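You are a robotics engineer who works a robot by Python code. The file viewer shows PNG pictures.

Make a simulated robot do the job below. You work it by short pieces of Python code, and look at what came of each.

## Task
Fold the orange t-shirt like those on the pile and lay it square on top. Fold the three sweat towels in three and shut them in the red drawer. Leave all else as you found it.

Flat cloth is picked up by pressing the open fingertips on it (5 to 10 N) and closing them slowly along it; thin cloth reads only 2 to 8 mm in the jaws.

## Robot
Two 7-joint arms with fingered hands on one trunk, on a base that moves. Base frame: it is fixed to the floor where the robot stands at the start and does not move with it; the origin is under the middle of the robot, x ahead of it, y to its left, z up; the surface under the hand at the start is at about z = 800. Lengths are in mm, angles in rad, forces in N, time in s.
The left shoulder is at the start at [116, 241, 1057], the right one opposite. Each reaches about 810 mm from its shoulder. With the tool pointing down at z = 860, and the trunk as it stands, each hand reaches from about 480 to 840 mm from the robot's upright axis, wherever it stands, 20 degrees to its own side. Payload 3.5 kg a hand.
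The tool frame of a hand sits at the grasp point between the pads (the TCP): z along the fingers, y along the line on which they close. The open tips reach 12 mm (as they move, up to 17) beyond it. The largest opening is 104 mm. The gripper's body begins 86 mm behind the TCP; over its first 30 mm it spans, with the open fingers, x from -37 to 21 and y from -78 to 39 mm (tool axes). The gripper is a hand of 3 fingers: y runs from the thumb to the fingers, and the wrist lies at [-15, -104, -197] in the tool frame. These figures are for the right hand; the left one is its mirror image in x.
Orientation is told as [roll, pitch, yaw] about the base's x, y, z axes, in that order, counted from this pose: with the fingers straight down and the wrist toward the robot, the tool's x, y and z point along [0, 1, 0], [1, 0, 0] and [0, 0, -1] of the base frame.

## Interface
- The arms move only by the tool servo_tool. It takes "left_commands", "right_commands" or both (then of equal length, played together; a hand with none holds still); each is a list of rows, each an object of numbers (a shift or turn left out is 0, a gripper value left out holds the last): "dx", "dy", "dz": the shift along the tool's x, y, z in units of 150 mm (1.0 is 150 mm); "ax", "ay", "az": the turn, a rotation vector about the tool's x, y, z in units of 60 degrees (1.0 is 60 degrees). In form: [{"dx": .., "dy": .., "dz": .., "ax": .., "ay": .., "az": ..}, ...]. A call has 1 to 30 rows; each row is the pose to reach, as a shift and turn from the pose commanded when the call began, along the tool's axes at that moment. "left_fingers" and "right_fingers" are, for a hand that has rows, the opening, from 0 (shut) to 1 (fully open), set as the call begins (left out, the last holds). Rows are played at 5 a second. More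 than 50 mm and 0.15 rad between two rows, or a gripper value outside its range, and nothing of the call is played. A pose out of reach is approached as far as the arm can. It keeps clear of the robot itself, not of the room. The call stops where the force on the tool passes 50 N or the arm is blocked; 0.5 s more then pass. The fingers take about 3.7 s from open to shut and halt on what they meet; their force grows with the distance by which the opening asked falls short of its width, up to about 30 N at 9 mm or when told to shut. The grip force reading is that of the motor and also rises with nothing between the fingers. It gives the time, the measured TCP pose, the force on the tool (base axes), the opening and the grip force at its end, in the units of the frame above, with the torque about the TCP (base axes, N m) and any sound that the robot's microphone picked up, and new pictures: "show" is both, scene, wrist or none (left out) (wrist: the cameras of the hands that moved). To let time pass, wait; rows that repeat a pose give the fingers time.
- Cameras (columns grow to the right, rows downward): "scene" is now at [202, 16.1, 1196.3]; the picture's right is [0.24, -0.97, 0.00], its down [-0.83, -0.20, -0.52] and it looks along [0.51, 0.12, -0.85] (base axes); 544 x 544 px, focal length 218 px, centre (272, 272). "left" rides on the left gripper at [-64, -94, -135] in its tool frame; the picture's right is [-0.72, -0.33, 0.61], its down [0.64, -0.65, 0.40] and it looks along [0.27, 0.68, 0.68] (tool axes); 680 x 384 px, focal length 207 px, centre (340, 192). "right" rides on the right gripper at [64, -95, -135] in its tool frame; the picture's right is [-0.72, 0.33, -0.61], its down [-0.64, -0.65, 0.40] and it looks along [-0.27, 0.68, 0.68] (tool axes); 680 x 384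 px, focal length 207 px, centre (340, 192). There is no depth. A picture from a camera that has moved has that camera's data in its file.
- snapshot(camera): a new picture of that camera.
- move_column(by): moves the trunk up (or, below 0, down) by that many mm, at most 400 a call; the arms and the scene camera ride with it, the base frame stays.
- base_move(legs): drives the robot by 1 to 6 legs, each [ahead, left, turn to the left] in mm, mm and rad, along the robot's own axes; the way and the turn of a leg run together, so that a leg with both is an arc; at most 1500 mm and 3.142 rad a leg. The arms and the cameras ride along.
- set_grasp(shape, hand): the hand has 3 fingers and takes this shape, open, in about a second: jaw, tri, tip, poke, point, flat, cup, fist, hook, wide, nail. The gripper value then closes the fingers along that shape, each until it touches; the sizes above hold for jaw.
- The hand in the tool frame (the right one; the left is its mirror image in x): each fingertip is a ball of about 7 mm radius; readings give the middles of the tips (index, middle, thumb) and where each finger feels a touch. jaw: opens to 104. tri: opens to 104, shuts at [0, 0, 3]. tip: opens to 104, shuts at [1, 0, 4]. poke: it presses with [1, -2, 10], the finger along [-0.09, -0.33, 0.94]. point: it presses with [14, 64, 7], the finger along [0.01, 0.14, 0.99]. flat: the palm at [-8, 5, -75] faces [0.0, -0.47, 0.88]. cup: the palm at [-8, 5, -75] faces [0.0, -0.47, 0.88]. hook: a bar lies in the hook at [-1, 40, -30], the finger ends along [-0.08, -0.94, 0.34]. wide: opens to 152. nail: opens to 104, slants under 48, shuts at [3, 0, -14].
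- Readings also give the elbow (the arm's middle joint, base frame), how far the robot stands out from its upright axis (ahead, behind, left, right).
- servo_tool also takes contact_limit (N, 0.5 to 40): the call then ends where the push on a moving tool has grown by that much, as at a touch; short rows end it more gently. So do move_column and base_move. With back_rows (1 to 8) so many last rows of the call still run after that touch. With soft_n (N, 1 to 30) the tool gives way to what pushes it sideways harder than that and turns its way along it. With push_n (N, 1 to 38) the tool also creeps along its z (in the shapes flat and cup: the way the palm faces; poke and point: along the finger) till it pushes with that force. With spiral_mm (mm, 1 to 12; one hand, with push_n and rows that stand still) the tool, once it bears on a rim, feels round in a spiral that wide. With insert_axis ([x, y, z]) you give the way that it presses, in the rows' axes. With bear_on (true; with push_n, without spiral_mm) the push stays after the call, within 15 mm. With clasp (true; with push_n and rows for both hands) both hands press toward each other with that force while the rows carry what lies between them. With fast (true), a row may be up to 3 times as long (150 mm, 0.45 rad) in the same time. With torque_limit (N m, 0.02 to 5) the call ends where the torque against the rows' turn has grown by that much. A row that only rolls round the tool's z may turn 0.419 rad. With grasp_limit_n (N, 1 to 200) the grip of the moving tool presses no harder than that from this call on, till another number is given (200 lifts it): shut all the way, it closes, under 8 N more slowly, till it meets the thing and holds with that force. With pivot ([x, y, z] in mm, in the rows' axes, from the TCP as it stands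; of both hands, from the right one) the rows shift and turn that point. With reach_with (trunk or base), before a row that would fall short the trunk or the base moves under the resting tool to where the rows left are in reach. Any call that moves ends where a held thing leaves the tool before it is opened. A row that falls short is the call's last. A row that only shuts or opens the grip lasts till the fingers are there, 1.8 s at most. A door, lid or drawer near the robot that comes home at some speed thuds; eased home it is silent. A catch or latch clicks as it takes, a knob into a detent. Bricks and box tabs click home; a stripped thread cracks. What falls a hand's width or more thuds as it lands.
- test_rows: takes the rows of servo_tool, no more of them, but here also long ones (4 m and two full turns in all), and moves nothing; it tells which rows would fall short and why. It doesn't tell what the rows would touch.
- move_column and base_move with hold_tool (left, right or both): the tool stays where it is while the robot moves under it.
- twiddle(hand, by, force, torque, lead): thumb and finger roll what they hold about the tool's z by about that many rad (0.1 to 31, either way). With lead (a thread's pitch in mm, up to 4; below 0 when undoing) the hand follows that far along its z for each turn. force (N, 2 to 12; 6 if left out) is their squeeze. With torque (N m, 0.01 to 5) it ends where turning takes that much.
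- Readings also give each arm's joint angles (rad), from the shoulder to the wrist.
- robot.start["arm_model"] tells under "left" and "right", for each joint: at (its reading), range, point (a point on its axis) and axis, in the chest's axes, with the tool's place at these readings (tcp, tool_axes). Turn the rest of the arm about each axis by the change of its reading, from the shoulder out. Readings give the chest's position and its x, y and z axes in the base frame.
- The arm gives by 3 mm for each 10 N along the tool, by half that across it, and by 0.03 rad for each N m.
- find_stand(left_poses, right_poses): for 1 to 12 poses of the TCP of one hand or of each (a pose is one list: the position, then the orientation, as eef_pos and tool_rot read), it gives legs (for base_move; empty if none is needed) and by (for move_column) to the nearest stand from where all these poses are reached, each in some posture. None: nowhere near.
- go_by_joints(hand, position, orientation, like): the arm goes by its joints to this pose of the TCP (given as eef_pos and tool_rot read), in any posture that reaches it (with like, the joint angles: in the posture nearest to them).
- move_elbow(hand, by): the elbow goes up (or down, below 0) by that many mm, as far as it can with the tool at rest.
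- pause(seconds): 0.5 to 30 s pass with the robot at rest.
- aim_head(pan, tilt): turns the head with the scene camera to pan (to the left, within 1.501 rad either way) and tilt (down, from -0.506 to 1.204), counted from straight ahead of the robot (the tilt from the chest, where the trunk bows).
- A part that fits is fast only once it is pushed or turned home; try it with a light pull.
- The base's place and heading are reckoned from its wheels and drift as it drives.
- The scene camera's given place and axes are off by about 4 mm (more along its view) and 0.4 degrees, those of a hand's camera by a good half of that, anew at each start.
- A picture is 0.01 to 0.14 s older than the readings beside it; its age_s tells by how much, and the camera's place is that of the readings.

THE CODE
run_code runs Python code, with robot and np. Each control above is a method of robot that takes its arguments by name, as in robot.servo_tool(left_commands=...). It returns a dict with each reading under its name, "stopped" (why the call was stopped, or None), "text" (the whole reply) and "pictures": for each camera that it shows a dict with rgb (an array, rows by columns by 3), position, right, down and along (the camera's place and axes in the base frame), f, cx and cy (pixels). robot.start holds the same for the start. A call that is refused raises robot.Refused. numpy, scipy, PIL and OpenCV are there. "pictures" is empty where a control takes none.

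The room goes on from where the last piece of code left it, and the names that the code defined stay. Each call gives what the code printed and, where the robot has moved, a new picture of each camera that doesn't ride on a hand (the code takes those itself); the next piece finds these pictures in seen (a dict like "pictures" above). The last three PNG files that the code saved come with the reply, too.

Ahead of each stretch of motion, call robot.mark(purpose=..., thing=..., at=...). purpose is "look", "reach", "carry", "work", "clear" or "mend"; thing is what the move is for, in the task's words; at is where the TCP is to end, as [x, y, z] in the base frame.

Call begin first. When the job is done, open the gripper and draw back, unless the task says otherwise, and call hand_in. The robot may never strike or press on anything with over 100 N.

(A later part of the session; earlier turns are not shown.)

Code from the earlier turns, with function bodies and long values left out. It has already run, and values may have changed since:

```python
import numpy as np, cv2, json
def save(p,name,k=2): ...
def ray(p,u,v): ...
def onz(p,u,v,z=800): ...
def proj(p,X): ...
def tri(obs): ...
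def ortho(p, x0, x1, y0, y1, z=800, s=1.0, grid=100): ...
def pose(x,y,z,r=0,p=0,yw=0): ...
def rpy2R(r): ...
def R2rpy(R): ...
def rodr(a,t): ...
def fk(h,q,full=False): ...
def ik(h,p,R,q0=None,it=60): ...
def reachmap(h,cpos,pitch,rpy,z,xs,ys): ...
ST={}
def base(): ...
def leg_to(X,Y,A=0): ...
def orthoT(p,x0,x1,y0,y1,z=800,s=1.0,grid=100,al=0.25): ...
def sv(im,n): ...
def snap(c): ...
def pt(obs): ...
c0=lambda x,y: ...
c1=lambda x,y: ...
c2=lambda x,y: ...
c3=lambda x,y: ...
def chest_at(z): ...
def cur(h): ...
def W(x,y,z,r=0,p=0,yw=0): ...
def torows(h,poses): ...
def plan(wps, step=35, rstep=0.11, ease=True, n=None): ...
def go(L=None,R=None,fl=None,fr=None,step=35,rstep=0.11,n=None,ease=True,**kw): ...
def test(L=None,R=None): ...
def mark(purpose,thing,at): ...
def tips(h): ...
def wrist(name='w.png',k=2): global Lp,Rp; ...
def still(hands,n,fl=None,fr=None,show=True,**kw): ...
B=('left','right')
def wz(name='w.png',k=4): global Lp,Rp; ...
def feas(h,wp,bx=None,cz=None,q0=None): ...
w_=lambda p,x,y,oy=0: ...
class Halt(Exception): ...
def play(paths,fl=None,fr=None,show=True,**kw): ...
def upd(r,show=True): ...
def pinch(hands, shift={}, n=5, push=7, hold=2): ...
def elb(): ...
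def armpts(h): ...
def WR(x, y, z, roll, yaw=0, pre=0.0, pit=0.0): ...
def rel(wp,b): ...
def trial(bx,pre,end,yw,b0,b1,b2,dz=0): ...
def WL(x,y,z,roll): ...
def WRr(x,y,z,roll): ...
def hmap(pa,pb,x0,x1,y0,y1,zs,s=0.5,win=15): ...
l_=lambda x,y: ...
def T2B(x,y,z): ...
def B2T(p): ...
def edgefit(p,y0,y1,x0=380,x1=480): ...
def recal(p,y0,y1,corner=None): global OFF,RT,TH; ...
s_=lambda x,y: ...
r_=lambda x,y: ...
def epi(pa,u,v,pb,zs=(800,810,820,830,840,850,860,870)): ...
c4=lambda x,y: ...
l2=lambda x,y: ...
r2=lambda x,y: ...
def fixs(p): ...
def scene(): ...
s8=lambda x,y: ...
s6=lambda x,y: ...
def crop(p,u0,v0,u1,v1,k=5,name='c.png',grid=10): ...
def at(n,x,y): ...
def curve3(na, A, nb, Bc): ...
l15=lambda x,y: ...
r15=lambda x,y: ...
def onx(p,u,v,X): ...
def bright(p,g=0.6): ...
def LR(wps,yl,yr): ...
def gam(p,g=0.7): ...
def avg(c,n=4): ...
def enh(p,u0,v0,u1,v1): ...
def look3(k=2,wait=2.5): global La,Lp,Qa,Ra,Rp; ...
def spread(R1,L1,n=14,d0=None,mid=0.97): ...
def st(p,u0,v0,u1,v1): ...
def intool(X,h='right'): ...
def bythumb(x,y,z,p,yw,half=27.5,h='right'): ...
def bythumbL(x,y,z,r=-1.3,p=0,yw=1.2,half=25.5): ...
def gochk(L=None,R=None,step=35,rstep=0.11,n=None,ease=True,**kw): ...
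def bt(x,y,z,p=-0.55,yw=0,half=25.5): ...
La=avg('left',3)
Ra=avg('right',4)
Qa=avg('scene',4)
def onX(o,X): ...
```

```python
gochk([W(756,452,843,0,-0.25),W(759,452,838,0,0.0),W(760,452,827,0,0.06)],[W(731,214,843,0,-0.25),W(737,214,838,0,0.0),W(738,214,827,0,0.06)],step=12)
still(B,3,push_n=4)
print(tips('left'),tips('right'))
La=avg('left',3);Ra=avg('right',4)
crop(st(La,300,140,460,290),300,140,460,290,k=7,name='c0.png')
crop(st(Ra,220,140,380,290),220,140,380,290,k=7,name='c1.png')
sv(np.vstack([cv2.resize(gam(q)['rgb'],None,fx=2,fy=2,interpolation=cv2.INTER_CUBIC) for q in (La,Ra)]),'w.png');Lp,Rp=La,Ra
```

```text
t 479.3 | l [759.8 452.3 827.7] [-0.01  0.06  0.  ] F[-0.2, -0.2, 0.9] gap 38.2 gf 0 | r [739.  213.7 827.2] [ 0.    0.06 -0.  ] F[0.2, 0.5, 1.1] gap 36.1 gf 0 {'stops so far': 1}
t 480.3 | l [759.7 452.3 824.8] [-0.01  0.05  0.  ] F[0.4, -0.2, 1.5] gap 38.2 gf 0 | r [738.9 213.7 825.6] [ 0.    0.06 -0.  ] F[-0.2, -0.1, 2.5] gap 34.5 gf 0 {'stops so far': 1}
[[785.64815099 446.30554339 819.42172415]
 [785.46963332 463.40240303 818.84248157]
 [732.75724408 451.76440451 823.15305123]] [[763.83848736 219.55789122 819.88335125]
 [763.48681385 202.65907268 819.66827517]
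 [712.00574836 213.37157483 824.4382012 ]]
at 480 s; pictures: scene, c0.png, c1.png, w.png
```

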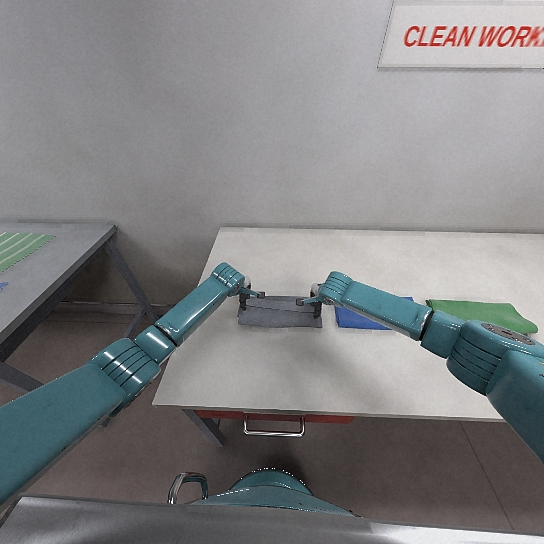

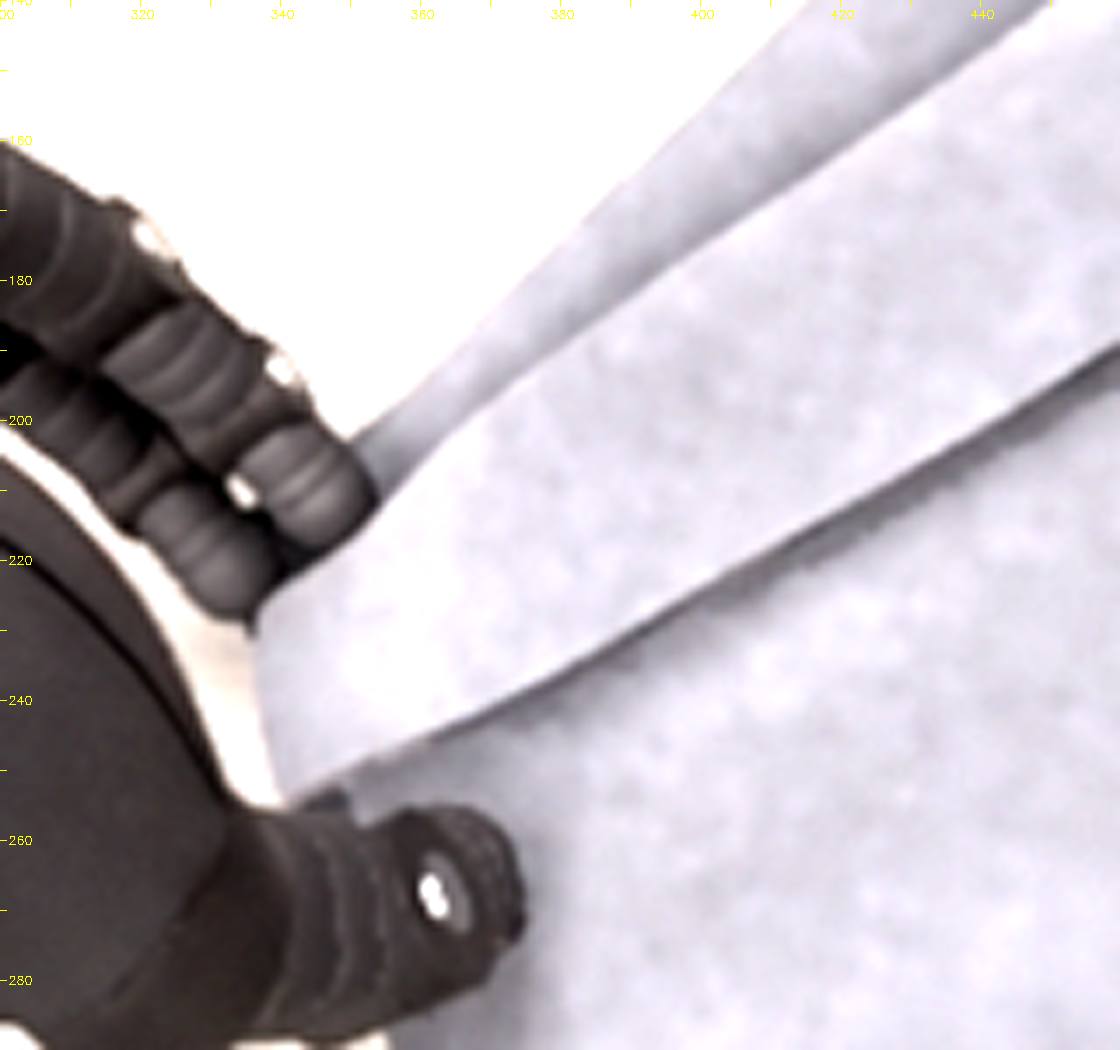

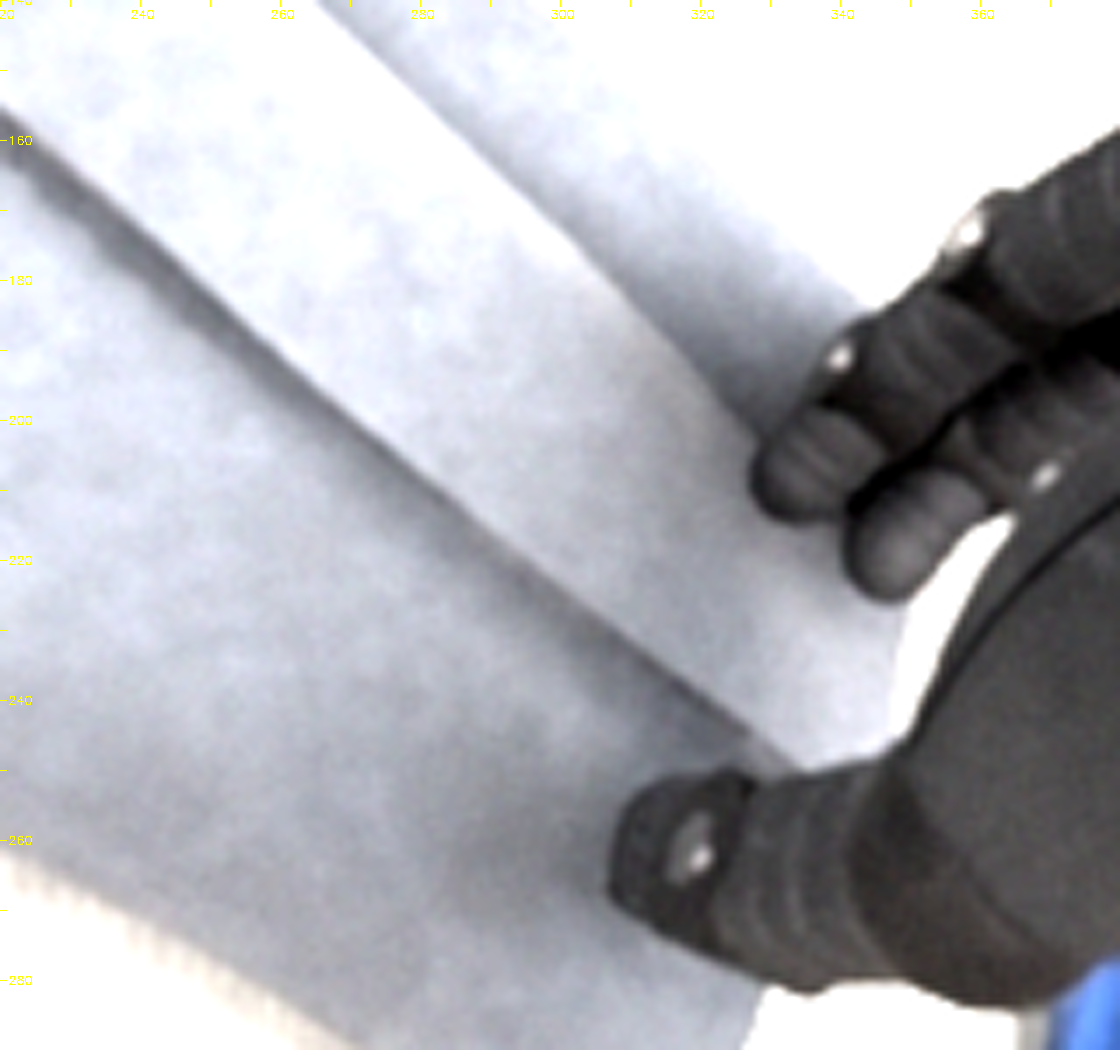

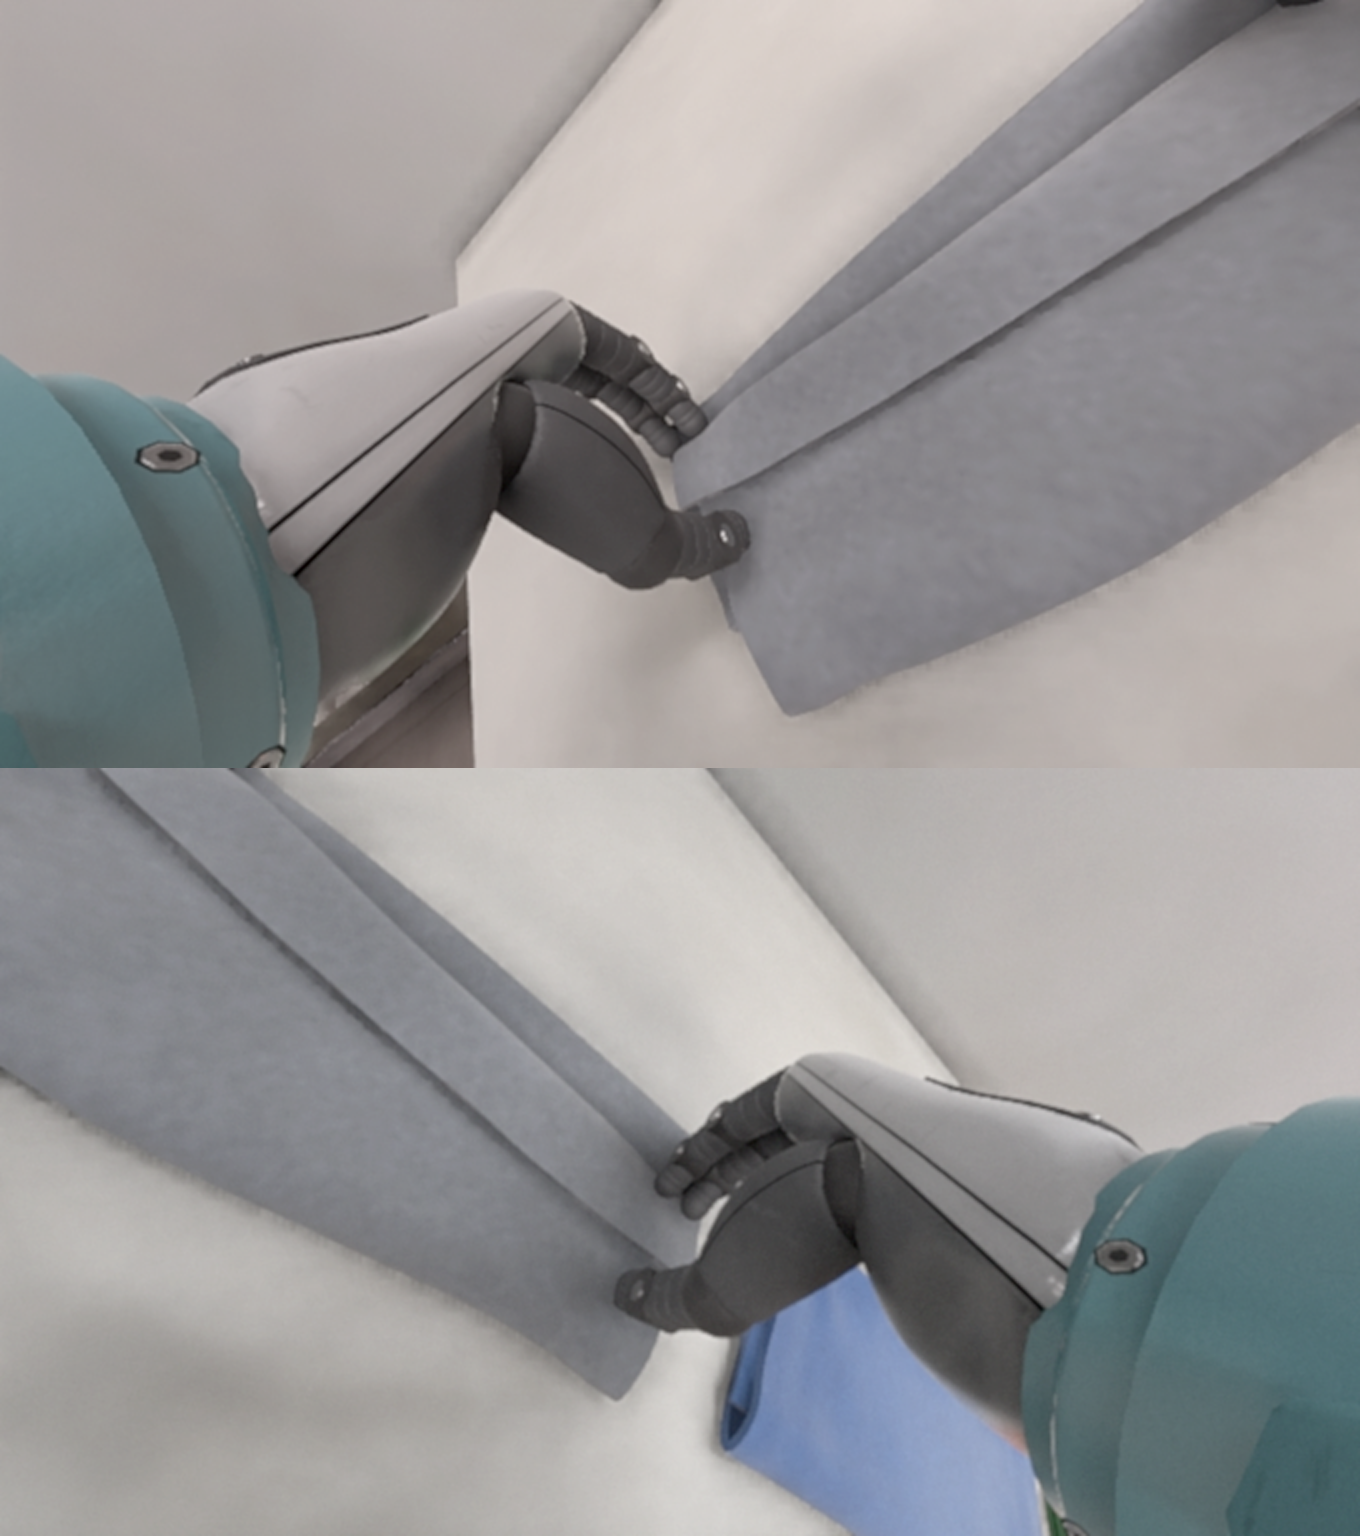

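```python
look3()
print(cur('left'),cur('right'))
print(tips('left'));print(tips('right'))
print(ST.get('text','')[:3000] if isinstance(ST,dict) else ST)
```

```text
(array([759.68414207, 452.25402132, 824.8       ]), array([[-0.00302247,  0.99853857, -0.05395912],
       [ 0.99998297,  0.00274863, -0.00514853],
       [-0.00499269, -0.05397376, -0.99852987]])) (array([738.92746332, 213.7054722 , 825.6       ]), array([[ 0.00236928,  0.99813756, -0.06095741],
       [ 0.9999952 , -0.00224318,  0.002137  ],
       [ 0.00199628, -0.06096218, -0.99813808]]))
[[785.64815099 446.30554339 819.42172415]
 [785.46963332 463.40240303 818.84248157]
 [732.75724408 451.76440451 823.15305123]]
[[763.83848736 219.55789122 819.88335125]
 [763.48681385 202.65907268 819.66827517]
 [712.00574836 213.37157483 824.4382012 ]]

at 480 s; pictures: w.png
```

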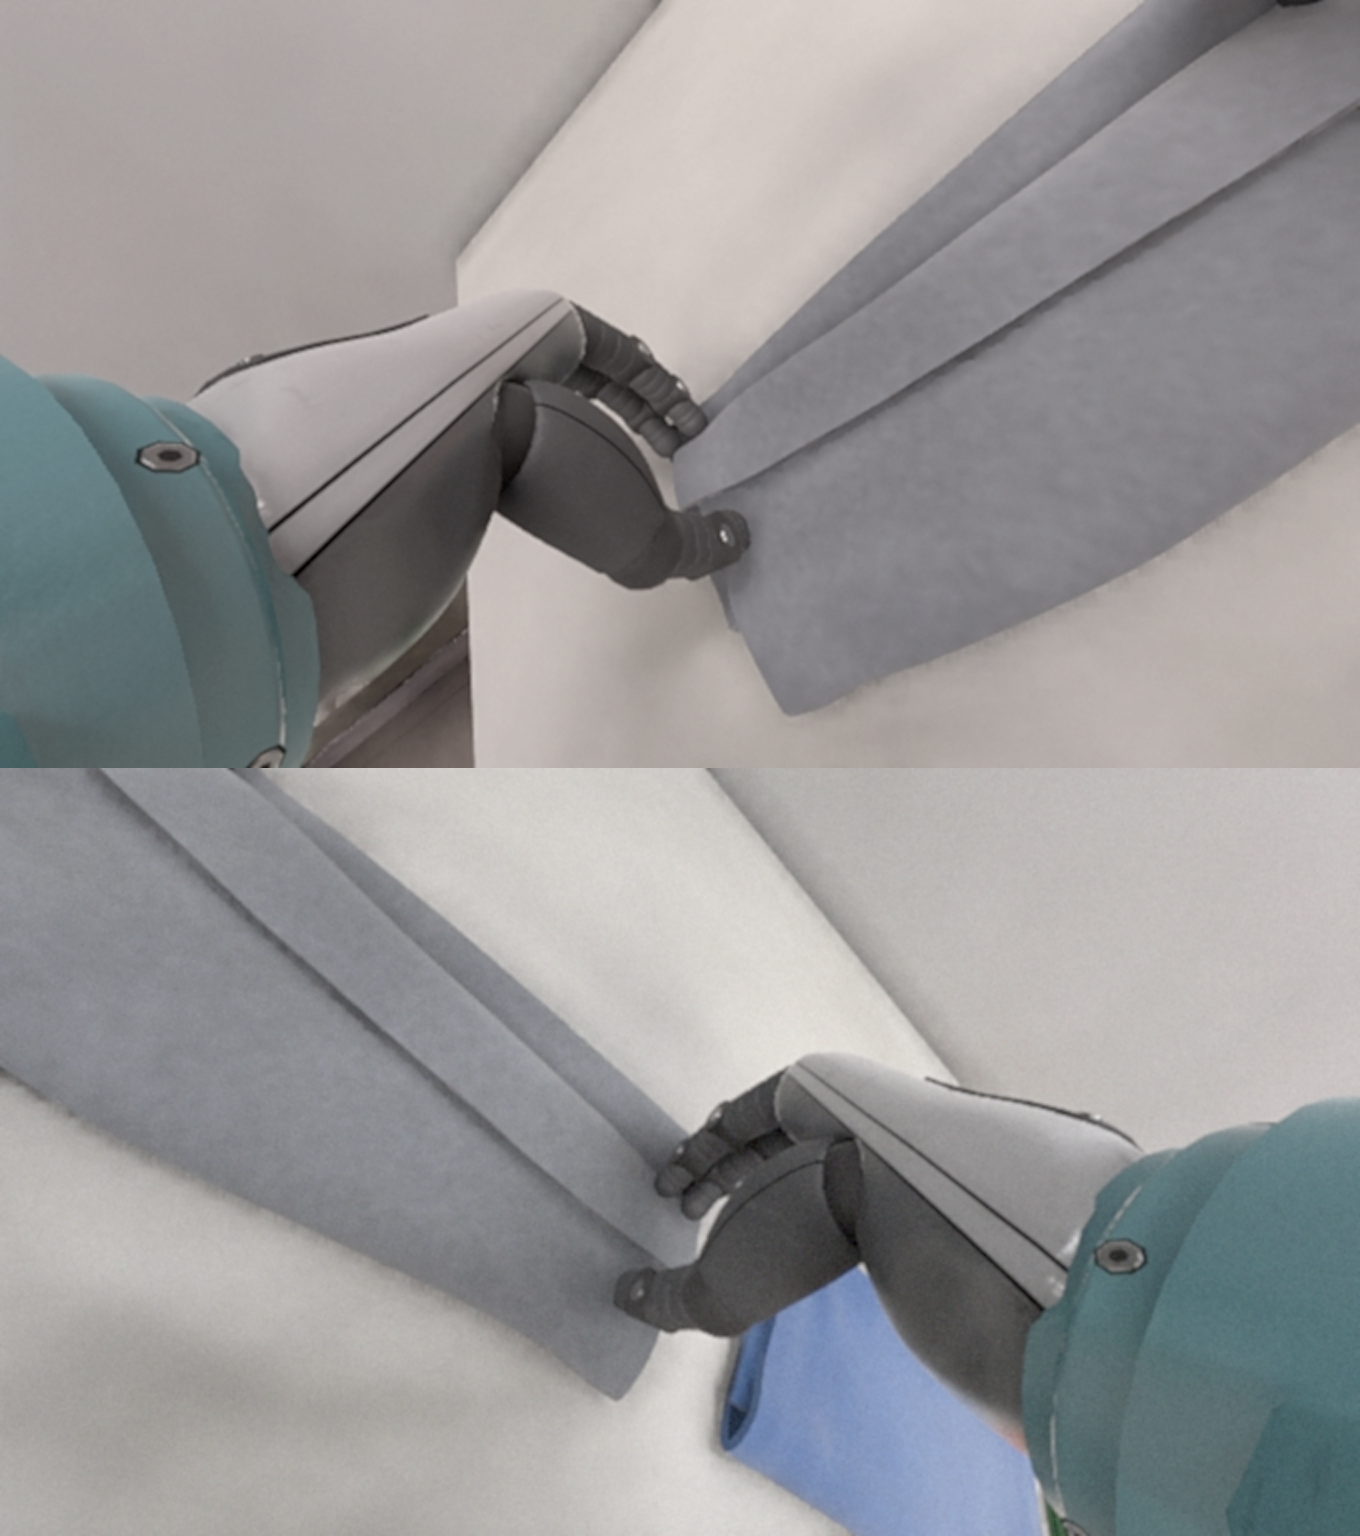

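```python
mark('mend','grey sweat towel: stand the turned-back lip upright',(770,452,822))
pl,_=cur('left');pr,_=cur('right')
go([W(pl[0]-4.5,pl[1],pl[2]-1,0,0.01)],[W(pr[0]-4.5,pr[1],pr[2]-1,0,0.01)],fl=0.46,fr=0.46,n=3)
still(B,3,push_n=7)
print(tips('left').round(1));print(tips('right').round(1))
paths={}
for h in B:
    p,R=cur(h);d=np.array([15.,0,0])
    paths[h]=[(p+d*min(1,(i+1)/5),R) for i in range(6)]
play(paths,fl=0.17,fr=0.17,push_n=7)
print(tips('left').round(1));print(tips('right').round(1))
look3()
```

```text
t 481.3 | l [755.2 451.7 823.8] [0.   0.01 0.  ] F[0.9, -0.6, 0.9] gap 47.1 gf 0 | r [734.  213.9 824.2] [-0.    0.01 -0.  ] F[0.9, 0.5, 1.9] gap 50.4 gf 4 {'stops so far': 1}
t 482.5 | l [755.3 451.7 819.9] [0.   0.02 0.  ] F[0.7, -0.4, 3.5] gap 48.1 gf 0 | r [734.4 213.9 822.1] [-0.    0.01 -0.  ] F[1.5, -0.3, 4.6] gap 40.0 gf 1 {'stops so far': 1}
[[785.8 446.3 814.9]
 [786.1 462.9 815.9]
 [723.7 451.8 817.5]]
[[762.6 219.3 817.5]
 [763.9 202.6 817.8]
 [711.1 213.6 819.6]]
t 484.3 | l [770.5 451.2 818.3] [-0.    0.01  0.  ] F[-0.3, -0.9, 6.2] gap 15.6 gf 4 | r [748.8 214.8 821. ] [ 0.    0.01 -0.  ] F[-1.3, 1.2, 8.2] gap 17.2 gf 6 {'stops so far': 1}
[[782.3 445.4 815.2]
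 [783.8 462.4 814.9]
 [756.2 452.3 817.3]]
[[764.6 221.  816.7]
 [765.  203.7 818.4]
 [740.  216.4 820.4]]
at 485 s; pictures: scene, w.png
```

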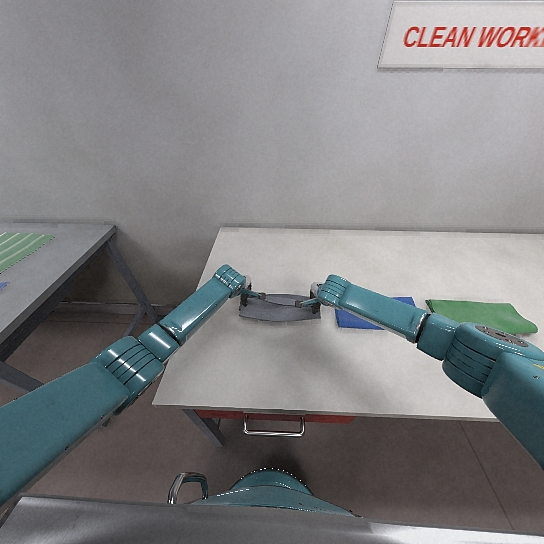

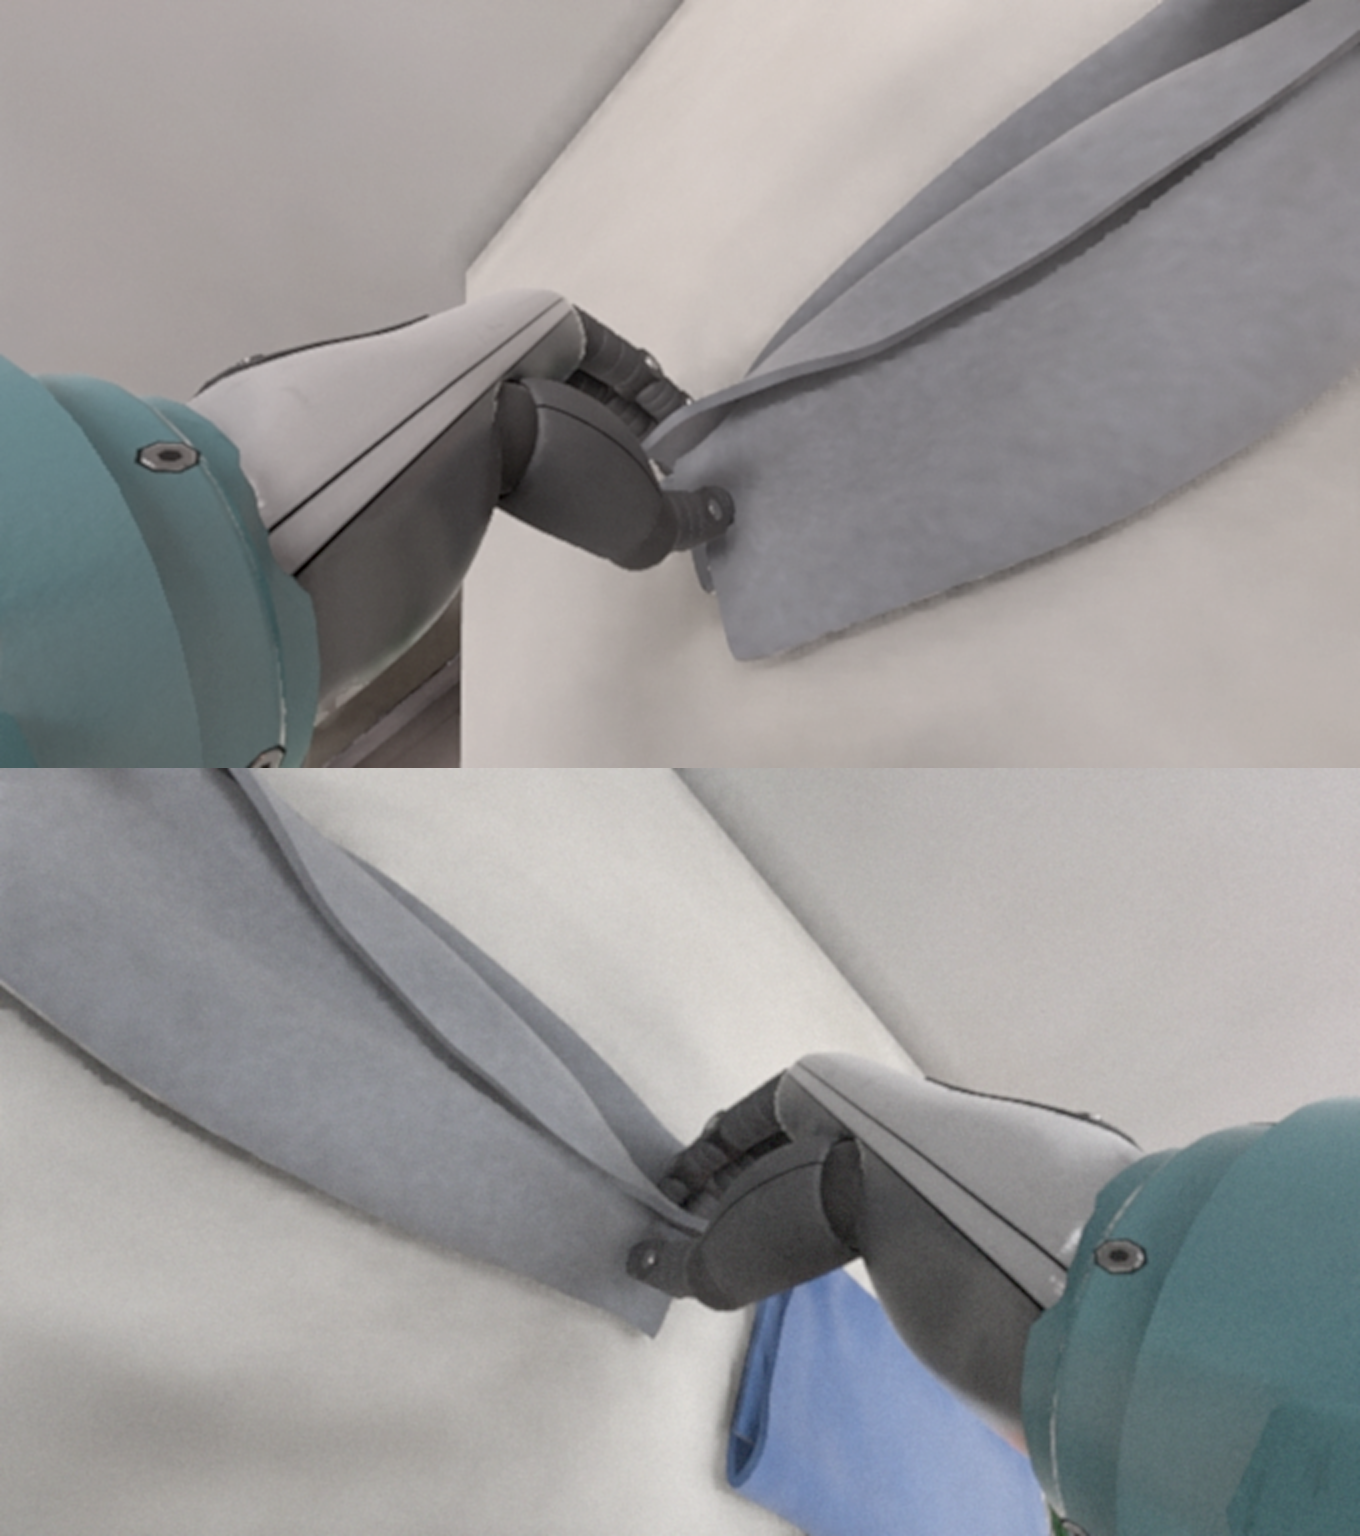

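```python
a=avg('left',6);b=avg('right',6)
crop(st(a,300,160,420,320),300,160,420,320,k=7,name='c0.png')
crop(st(b,270,160,390,320),270,160,390,320,k=7,name='c1.png')
```

```text
at 485 s; pictures: c0.png, c1.png
```

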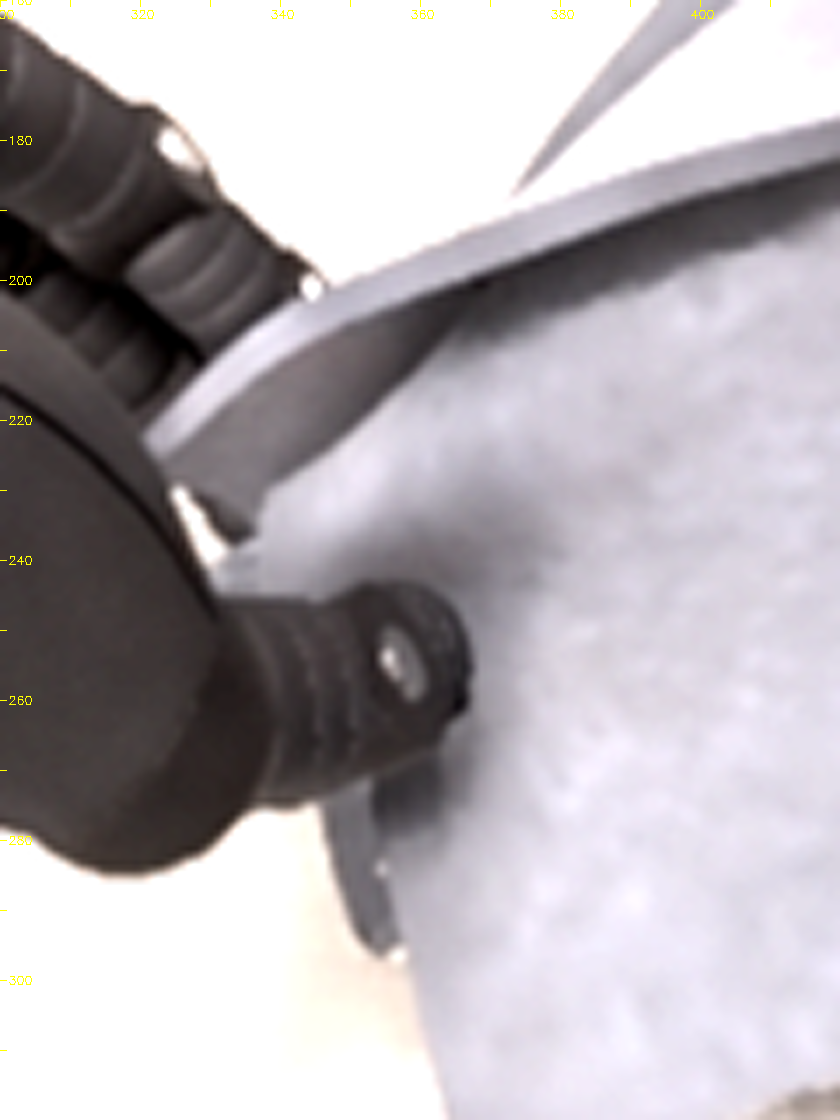

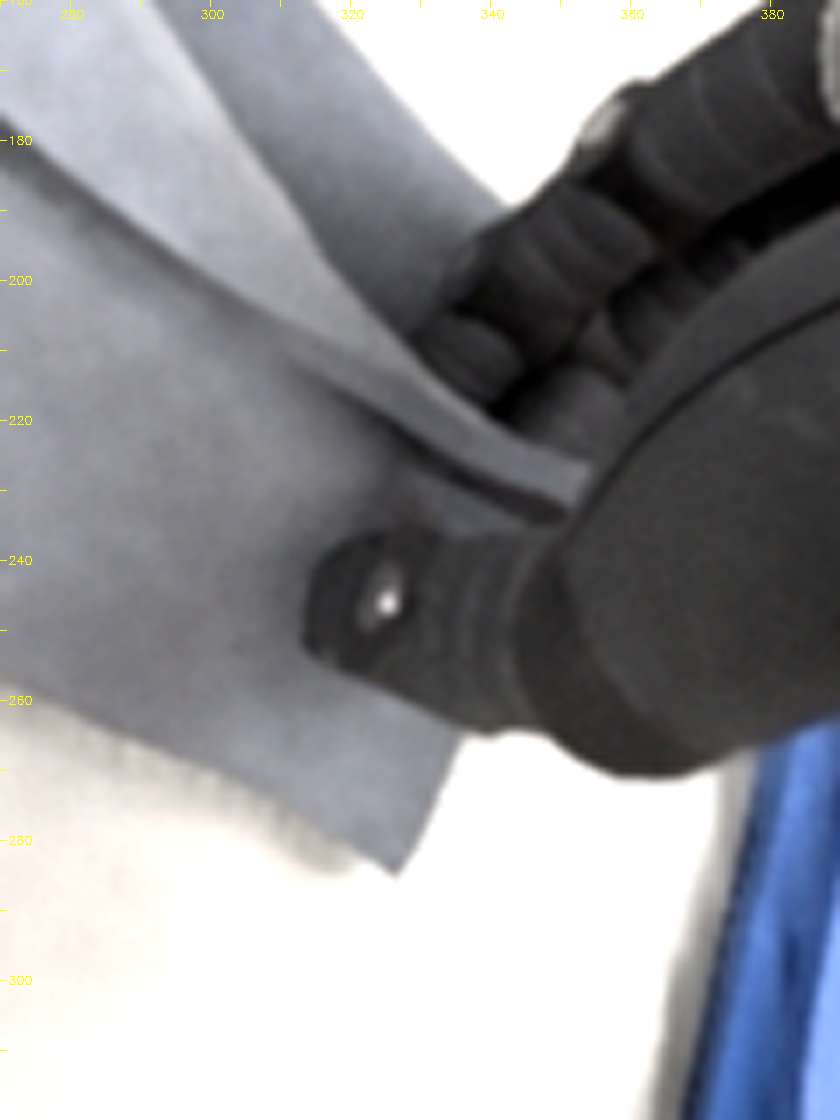

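```python
def onY(o,Y):
    p,u,v=o;a=B2T(onz(p,u,v,800));c=B2T(p['position']);t=(Y-c[1])/(a[1]-c[1]);return (c+t*(a-c)).round(1)
print('left edge pts')
for (u,v) in [(322,223),(332,212),(345,204),(370,194)]:
    print((u,v),[ (onY((a,u,v),Y)).tolist() for Y in (468,460,452,444,436)])
print('hump L',[ (onY((a,342,228),Y)).tolist() for Y in (468,460,452)])
print('right edge pts')
for (u,v) in [(353,229),(340,224),(326,216),(312,209)]:
    print((u,v),[ (onY((b,u,v),Y)).tolist() for Y in (200,207,215,223,231)])
print(ST['left_finger_touch'] if 'left_finger_touch' in ST else [k for k in ST])
```

```text
left edge pts
(322, 223) [[791.9, 468.0, 824.6], [780.6, 460.0, 837.6], [769.3, 452.0, 850.6], [758.0, 444.0, 863.6], [746.7, 436.0, 876.6]]
(332, 212) [[818.0, 468.0, 797.7], [804.1, 460.0, 813.3], [790.2, 452.0, 829.0], [776.3, 444.0, 844.6], [762.5, 436.0, 860.3]]
(345, 204) [[853.2, 468.0, 753.0], [835.8, 460.0, 773.1], [818.4, 452.0, 793.2], [801.1, 444.0, 813.3], [783.7, 436.0, 833.4]]
(370, 194) [[970.2, 468.0, 587.6], [941.2, 460.0, 624.1], [912.2, 452.0, 660.6], [883.2, 444.0, 697.1], [854.3, 436.0, 733.6]]
hump L [[798.1, 468.0, 790.8], [786.2, 460.0, 807.2], [774.2, 452.0, 823.5]]
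right edge pts
(353, 229) [[762.5, 200.0, 825.4], [753.0, 207.0, 837.0], [742.2, 215.0, 850.3], [731.4, 223.0, 863.6], [720.6, 231.0, 876.9]]
(340, 224) [[778.9, 200.0, 797.8], [768.0, 207.0, 811.9], [755.5, 215.0, 828.0], [743.0, 223.0, 844.1], [730.5, 231.0, 860.2]]
(326, 216) [[810.2, 200.0, 751.7], [796.5, 207.0, 769.9], [780.8, 215.0, 790.7], [765.2, 223.0, 811.5], [749.5, 231.0, 832.2]]
(312, 209) [[858.2, 200.0, 678.3], [840.2, 207.0, 703.1], [819.6, 215.0, 731.3], [799.1, 223.0, 759.6], [778.5, 231.0, 787.8]]
['stopped', 'time_s', 'left_eef_pos', 'left_tool_rot', 'left_ft_force', 'left_wrist_torque', 'left_finger_gap', 'left_finger_force', 'left_shape', 'left_fingertips', 'left_joint angles', 'left_elbow', 'right_eef_pos', 'right_tool_rot', 'right_ft_force', 'right_wrist_torque', 'right_finger_gap', 'right_finger_force', 'right_shape', 'right_fingertips', 'right_joint angles', 'right_elbow', 'trunk travel left (down, up)', 'robot x, y, heading', 'stands out', 'chest position', 'chest axes', 'head pan, tilt', 'arm_model', "left joints allow a turn about the tool's z of", "right joints allow a turn about the tool's z of", 'left_mean force', 'right_mean force', 'left hand out of reach, approached as far as the arm can', 'right hand out of reach, approached as far as the arm can', 'right_touch', 'stopped in row 3 (right hand)', 'the right forearm leant on something, up to 26 N', 'stops so far', 'stopped in row 12 (right hand)', 'the right forearm leant on something, up to 5 N']
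at 485 s; pictures: none, as the robot has not moved
```

```python
mark('mend','grey sweat towel: take the upright lip',(770,451,832))
pl,_=cur('left');pr,_=cur('right')
go([W(pl[0]+1,pl[1]-1,832.5,0,0.0)],[W(pr[0]+1,pr[1]+1,831.5,0,0.0)],n=2)
print(tips('left').round(1));print(tips('right').round(1))
look3()
```

```text
t 486.0 | l [770.9 450.6 829.2] [0. 0. 0.] F[0.1, -0.6, -0.2] gap 15.4 gf 0 | r [750.  214.9 827.2] [-0.    0.01 -0.  ] F[0.4, 0.8, -0.1] gap 16.6 gf 0 {'stops so far': 1}
[[785.4 444.8 826.1]
 [784.3 461.4 824.6]
 [754.4 450.7 825.7]]
[[766.8 220.4 823.4]
 [768.1 204.1 823.2]
 [735.  214.4 824.2]]
at 486 s; pictures: scene, w.png
```

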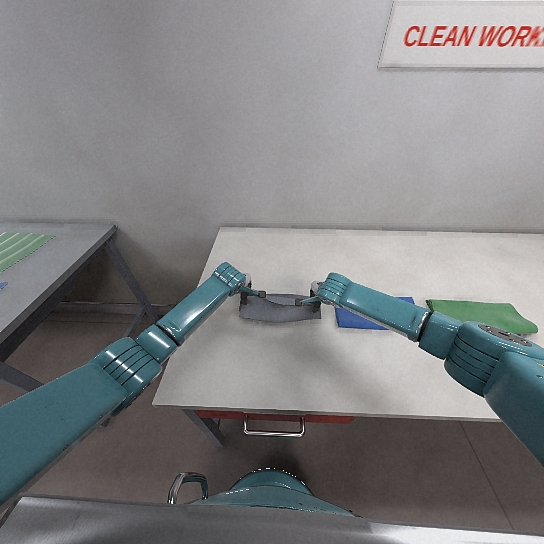

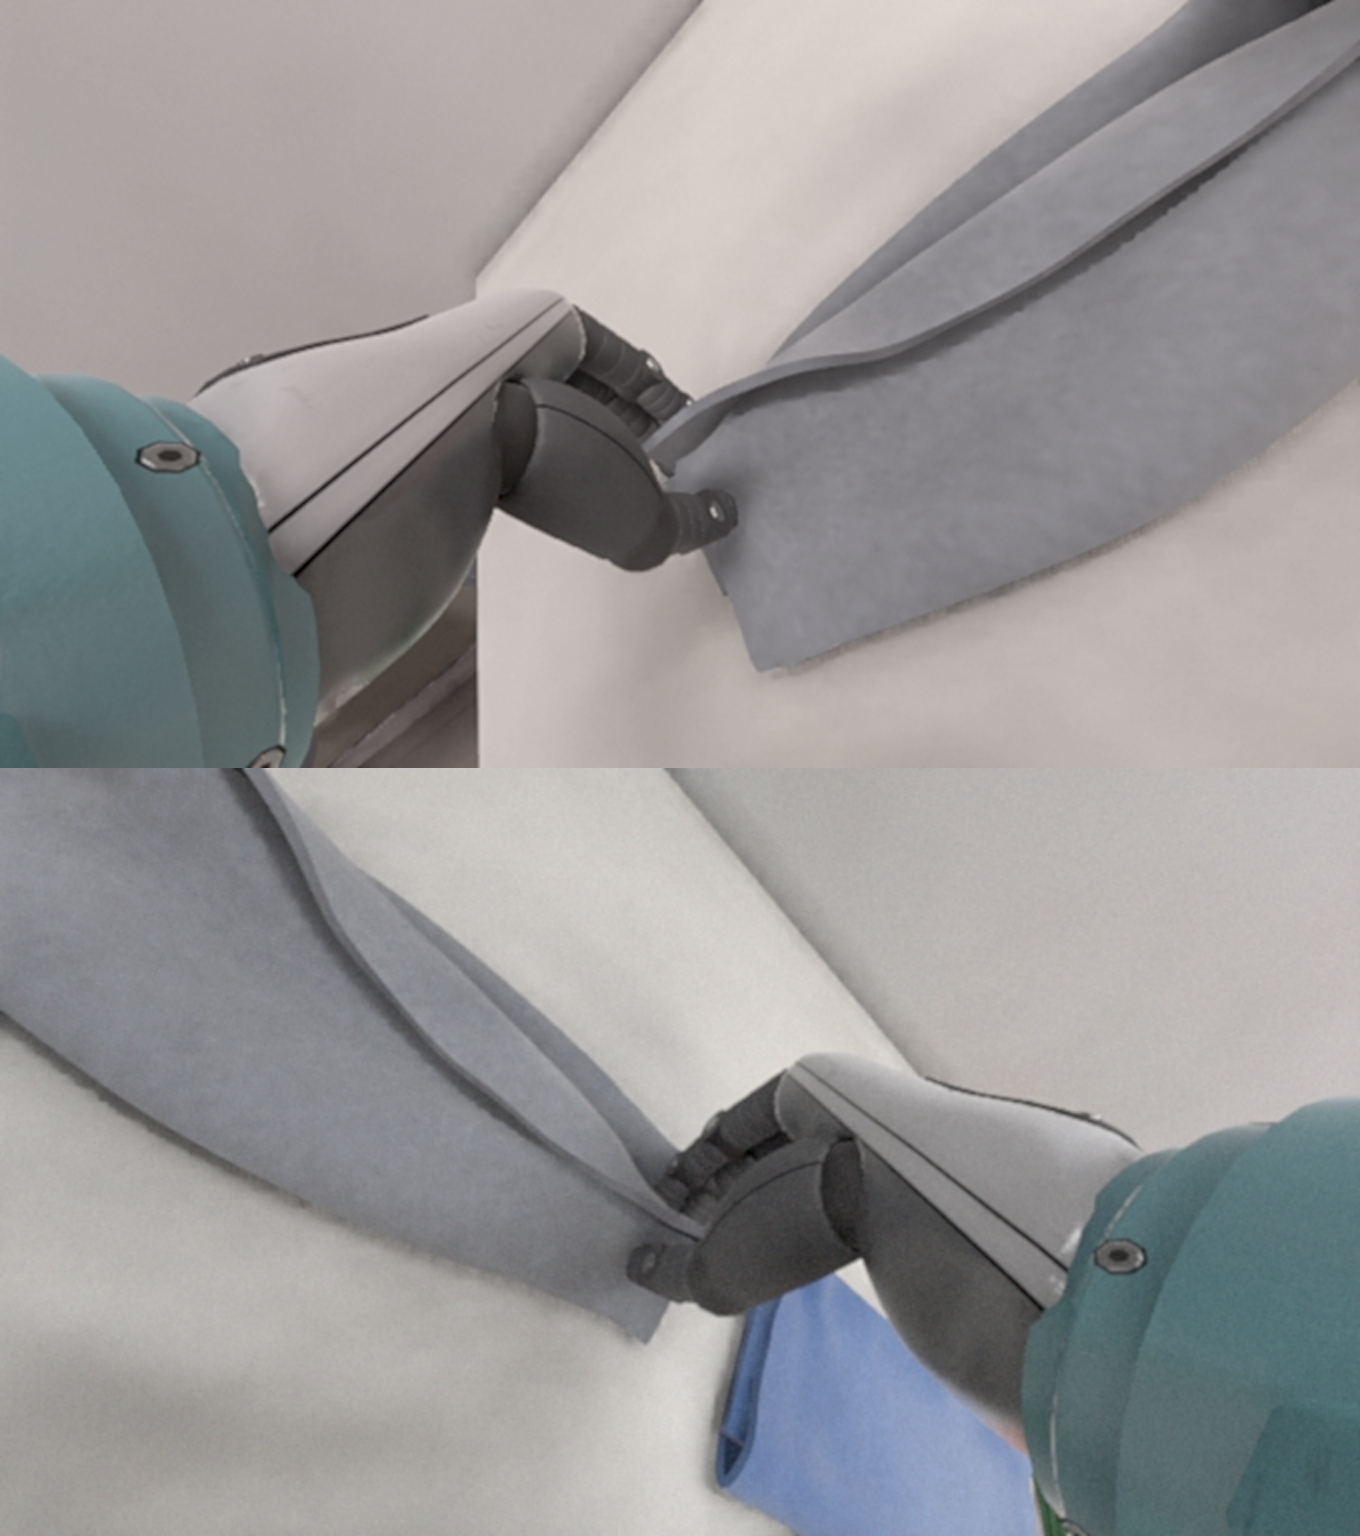

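```python
pl,_=cur('left');pr,_=cur('right')
for p_ in (0.3,0.45,0.6):
    print(p_,test([W(775,455,852,0,p_)],[W(760,211,852,0,p_)]))
```

```text
every row is in reach
left fingertips at the last pose, as now bent (base frame): [[885.0, 117.0, 844.0], [891.0, 133.0, 844.0], [861.0, 133.0, 854.0]]
right fingertips at the last pose, as now bent (base frame): [[787.0, -94.0, 843.0], [781.0, -110.0, 843.0], [756.0, -88.0, 853.0]]
0.3 None
left hand would fall short: row 1 (row 1: the arm is stretched; short by 5.0 mm and 0.087 rad; the last pose is in reach with the trunk moved by -150.0 mm; with reach_with the robot looks for a place from which the rows are in reach)
left fingertips at the last pose, as now bent (base frame): [[884.0, 117.0, 842.0], [890.0, 133.0, 843.0], [861.0, 133.0, 856.0]]
right fingertips at the last pose, as now bent (base frame): [[785.0, -93.0, 841.0], [780.0, -109.0, 840.0], [757.0, -88.0, 856.0]]
0.45 None
left hand would fall short: row 1 (row 1: the arm is stretched; short by 10.0 mm and 0.244 rad; the last pose is in reach with the trunk moved by -200.0 mm; with reach_with the robot looks for a place from which the rows are in reach)
right hand would fall short: row 1 (row 1: the arm is stretched; short by 7.0 mm and 0.157 rad; the last pose is in reach with the trunk moved by -200.0 mm; with reach_with the robot looks for a place from which the rows are in reach)
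left fingertips at the last pose, as now bent (base frame): [[883.0, 118.0, 841.0], [888.0, 134.0, 841.0], [862.0, 133.0, 859.0]]
right fingertips at the last pose, as now bent (base frame): [[784.0, -92.0, 839.0], [778.0, -108.0, 838.0], [757.0, -88.0, 858.0]]
0.6 None
at 486 s; pictures: scene
```

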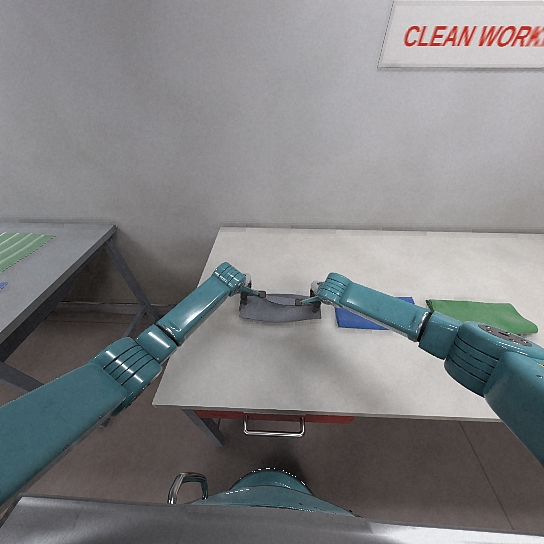

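```python
mark('mend','grey sweat towel: tip the lip forward',(775,454,850))
still(B,3,fl=0,fr=0)
gochk([W(774,454,850,0,0.3)],[W(759,211,850,0,0.3)],n=5)
print(tips('left').round(1));print(tips('right').round(1))
look3()
```

```text
t 487.4 | l [771.  450.4 829.3] [-0.  0.  0.] F[0.0, -0.8, -0.2] gap 7.4 gf 30 | r [750.1 215.4 827.4] [-0.  0. -0.] F[0.6, 1.1, 0.1] gap 10.3 gf 30 {'stops so far': 1}
t 489.0 | l [774.1 452.5 849.8] [ 0.    0.3  -0.01] F[-1.8, -4.5, 0.2] gap 2.5 gf 30 | r [759.1 212.7 849.7] [0.01 0.3  0.01] F[3.4, 3.9, -0.7] gap 8.5 gf 30 {'stops so far': 1}
[[779.4 446.4 843.7]
 [780.6 461.8 845. ]
 [759.7 452.8 851.2]]
[[767.4 214.6 844.3]
 [770.3 201.8 843.6]
 [750.1 209.3 850. ]]
at 489 s; pictures: scene, w.png
```

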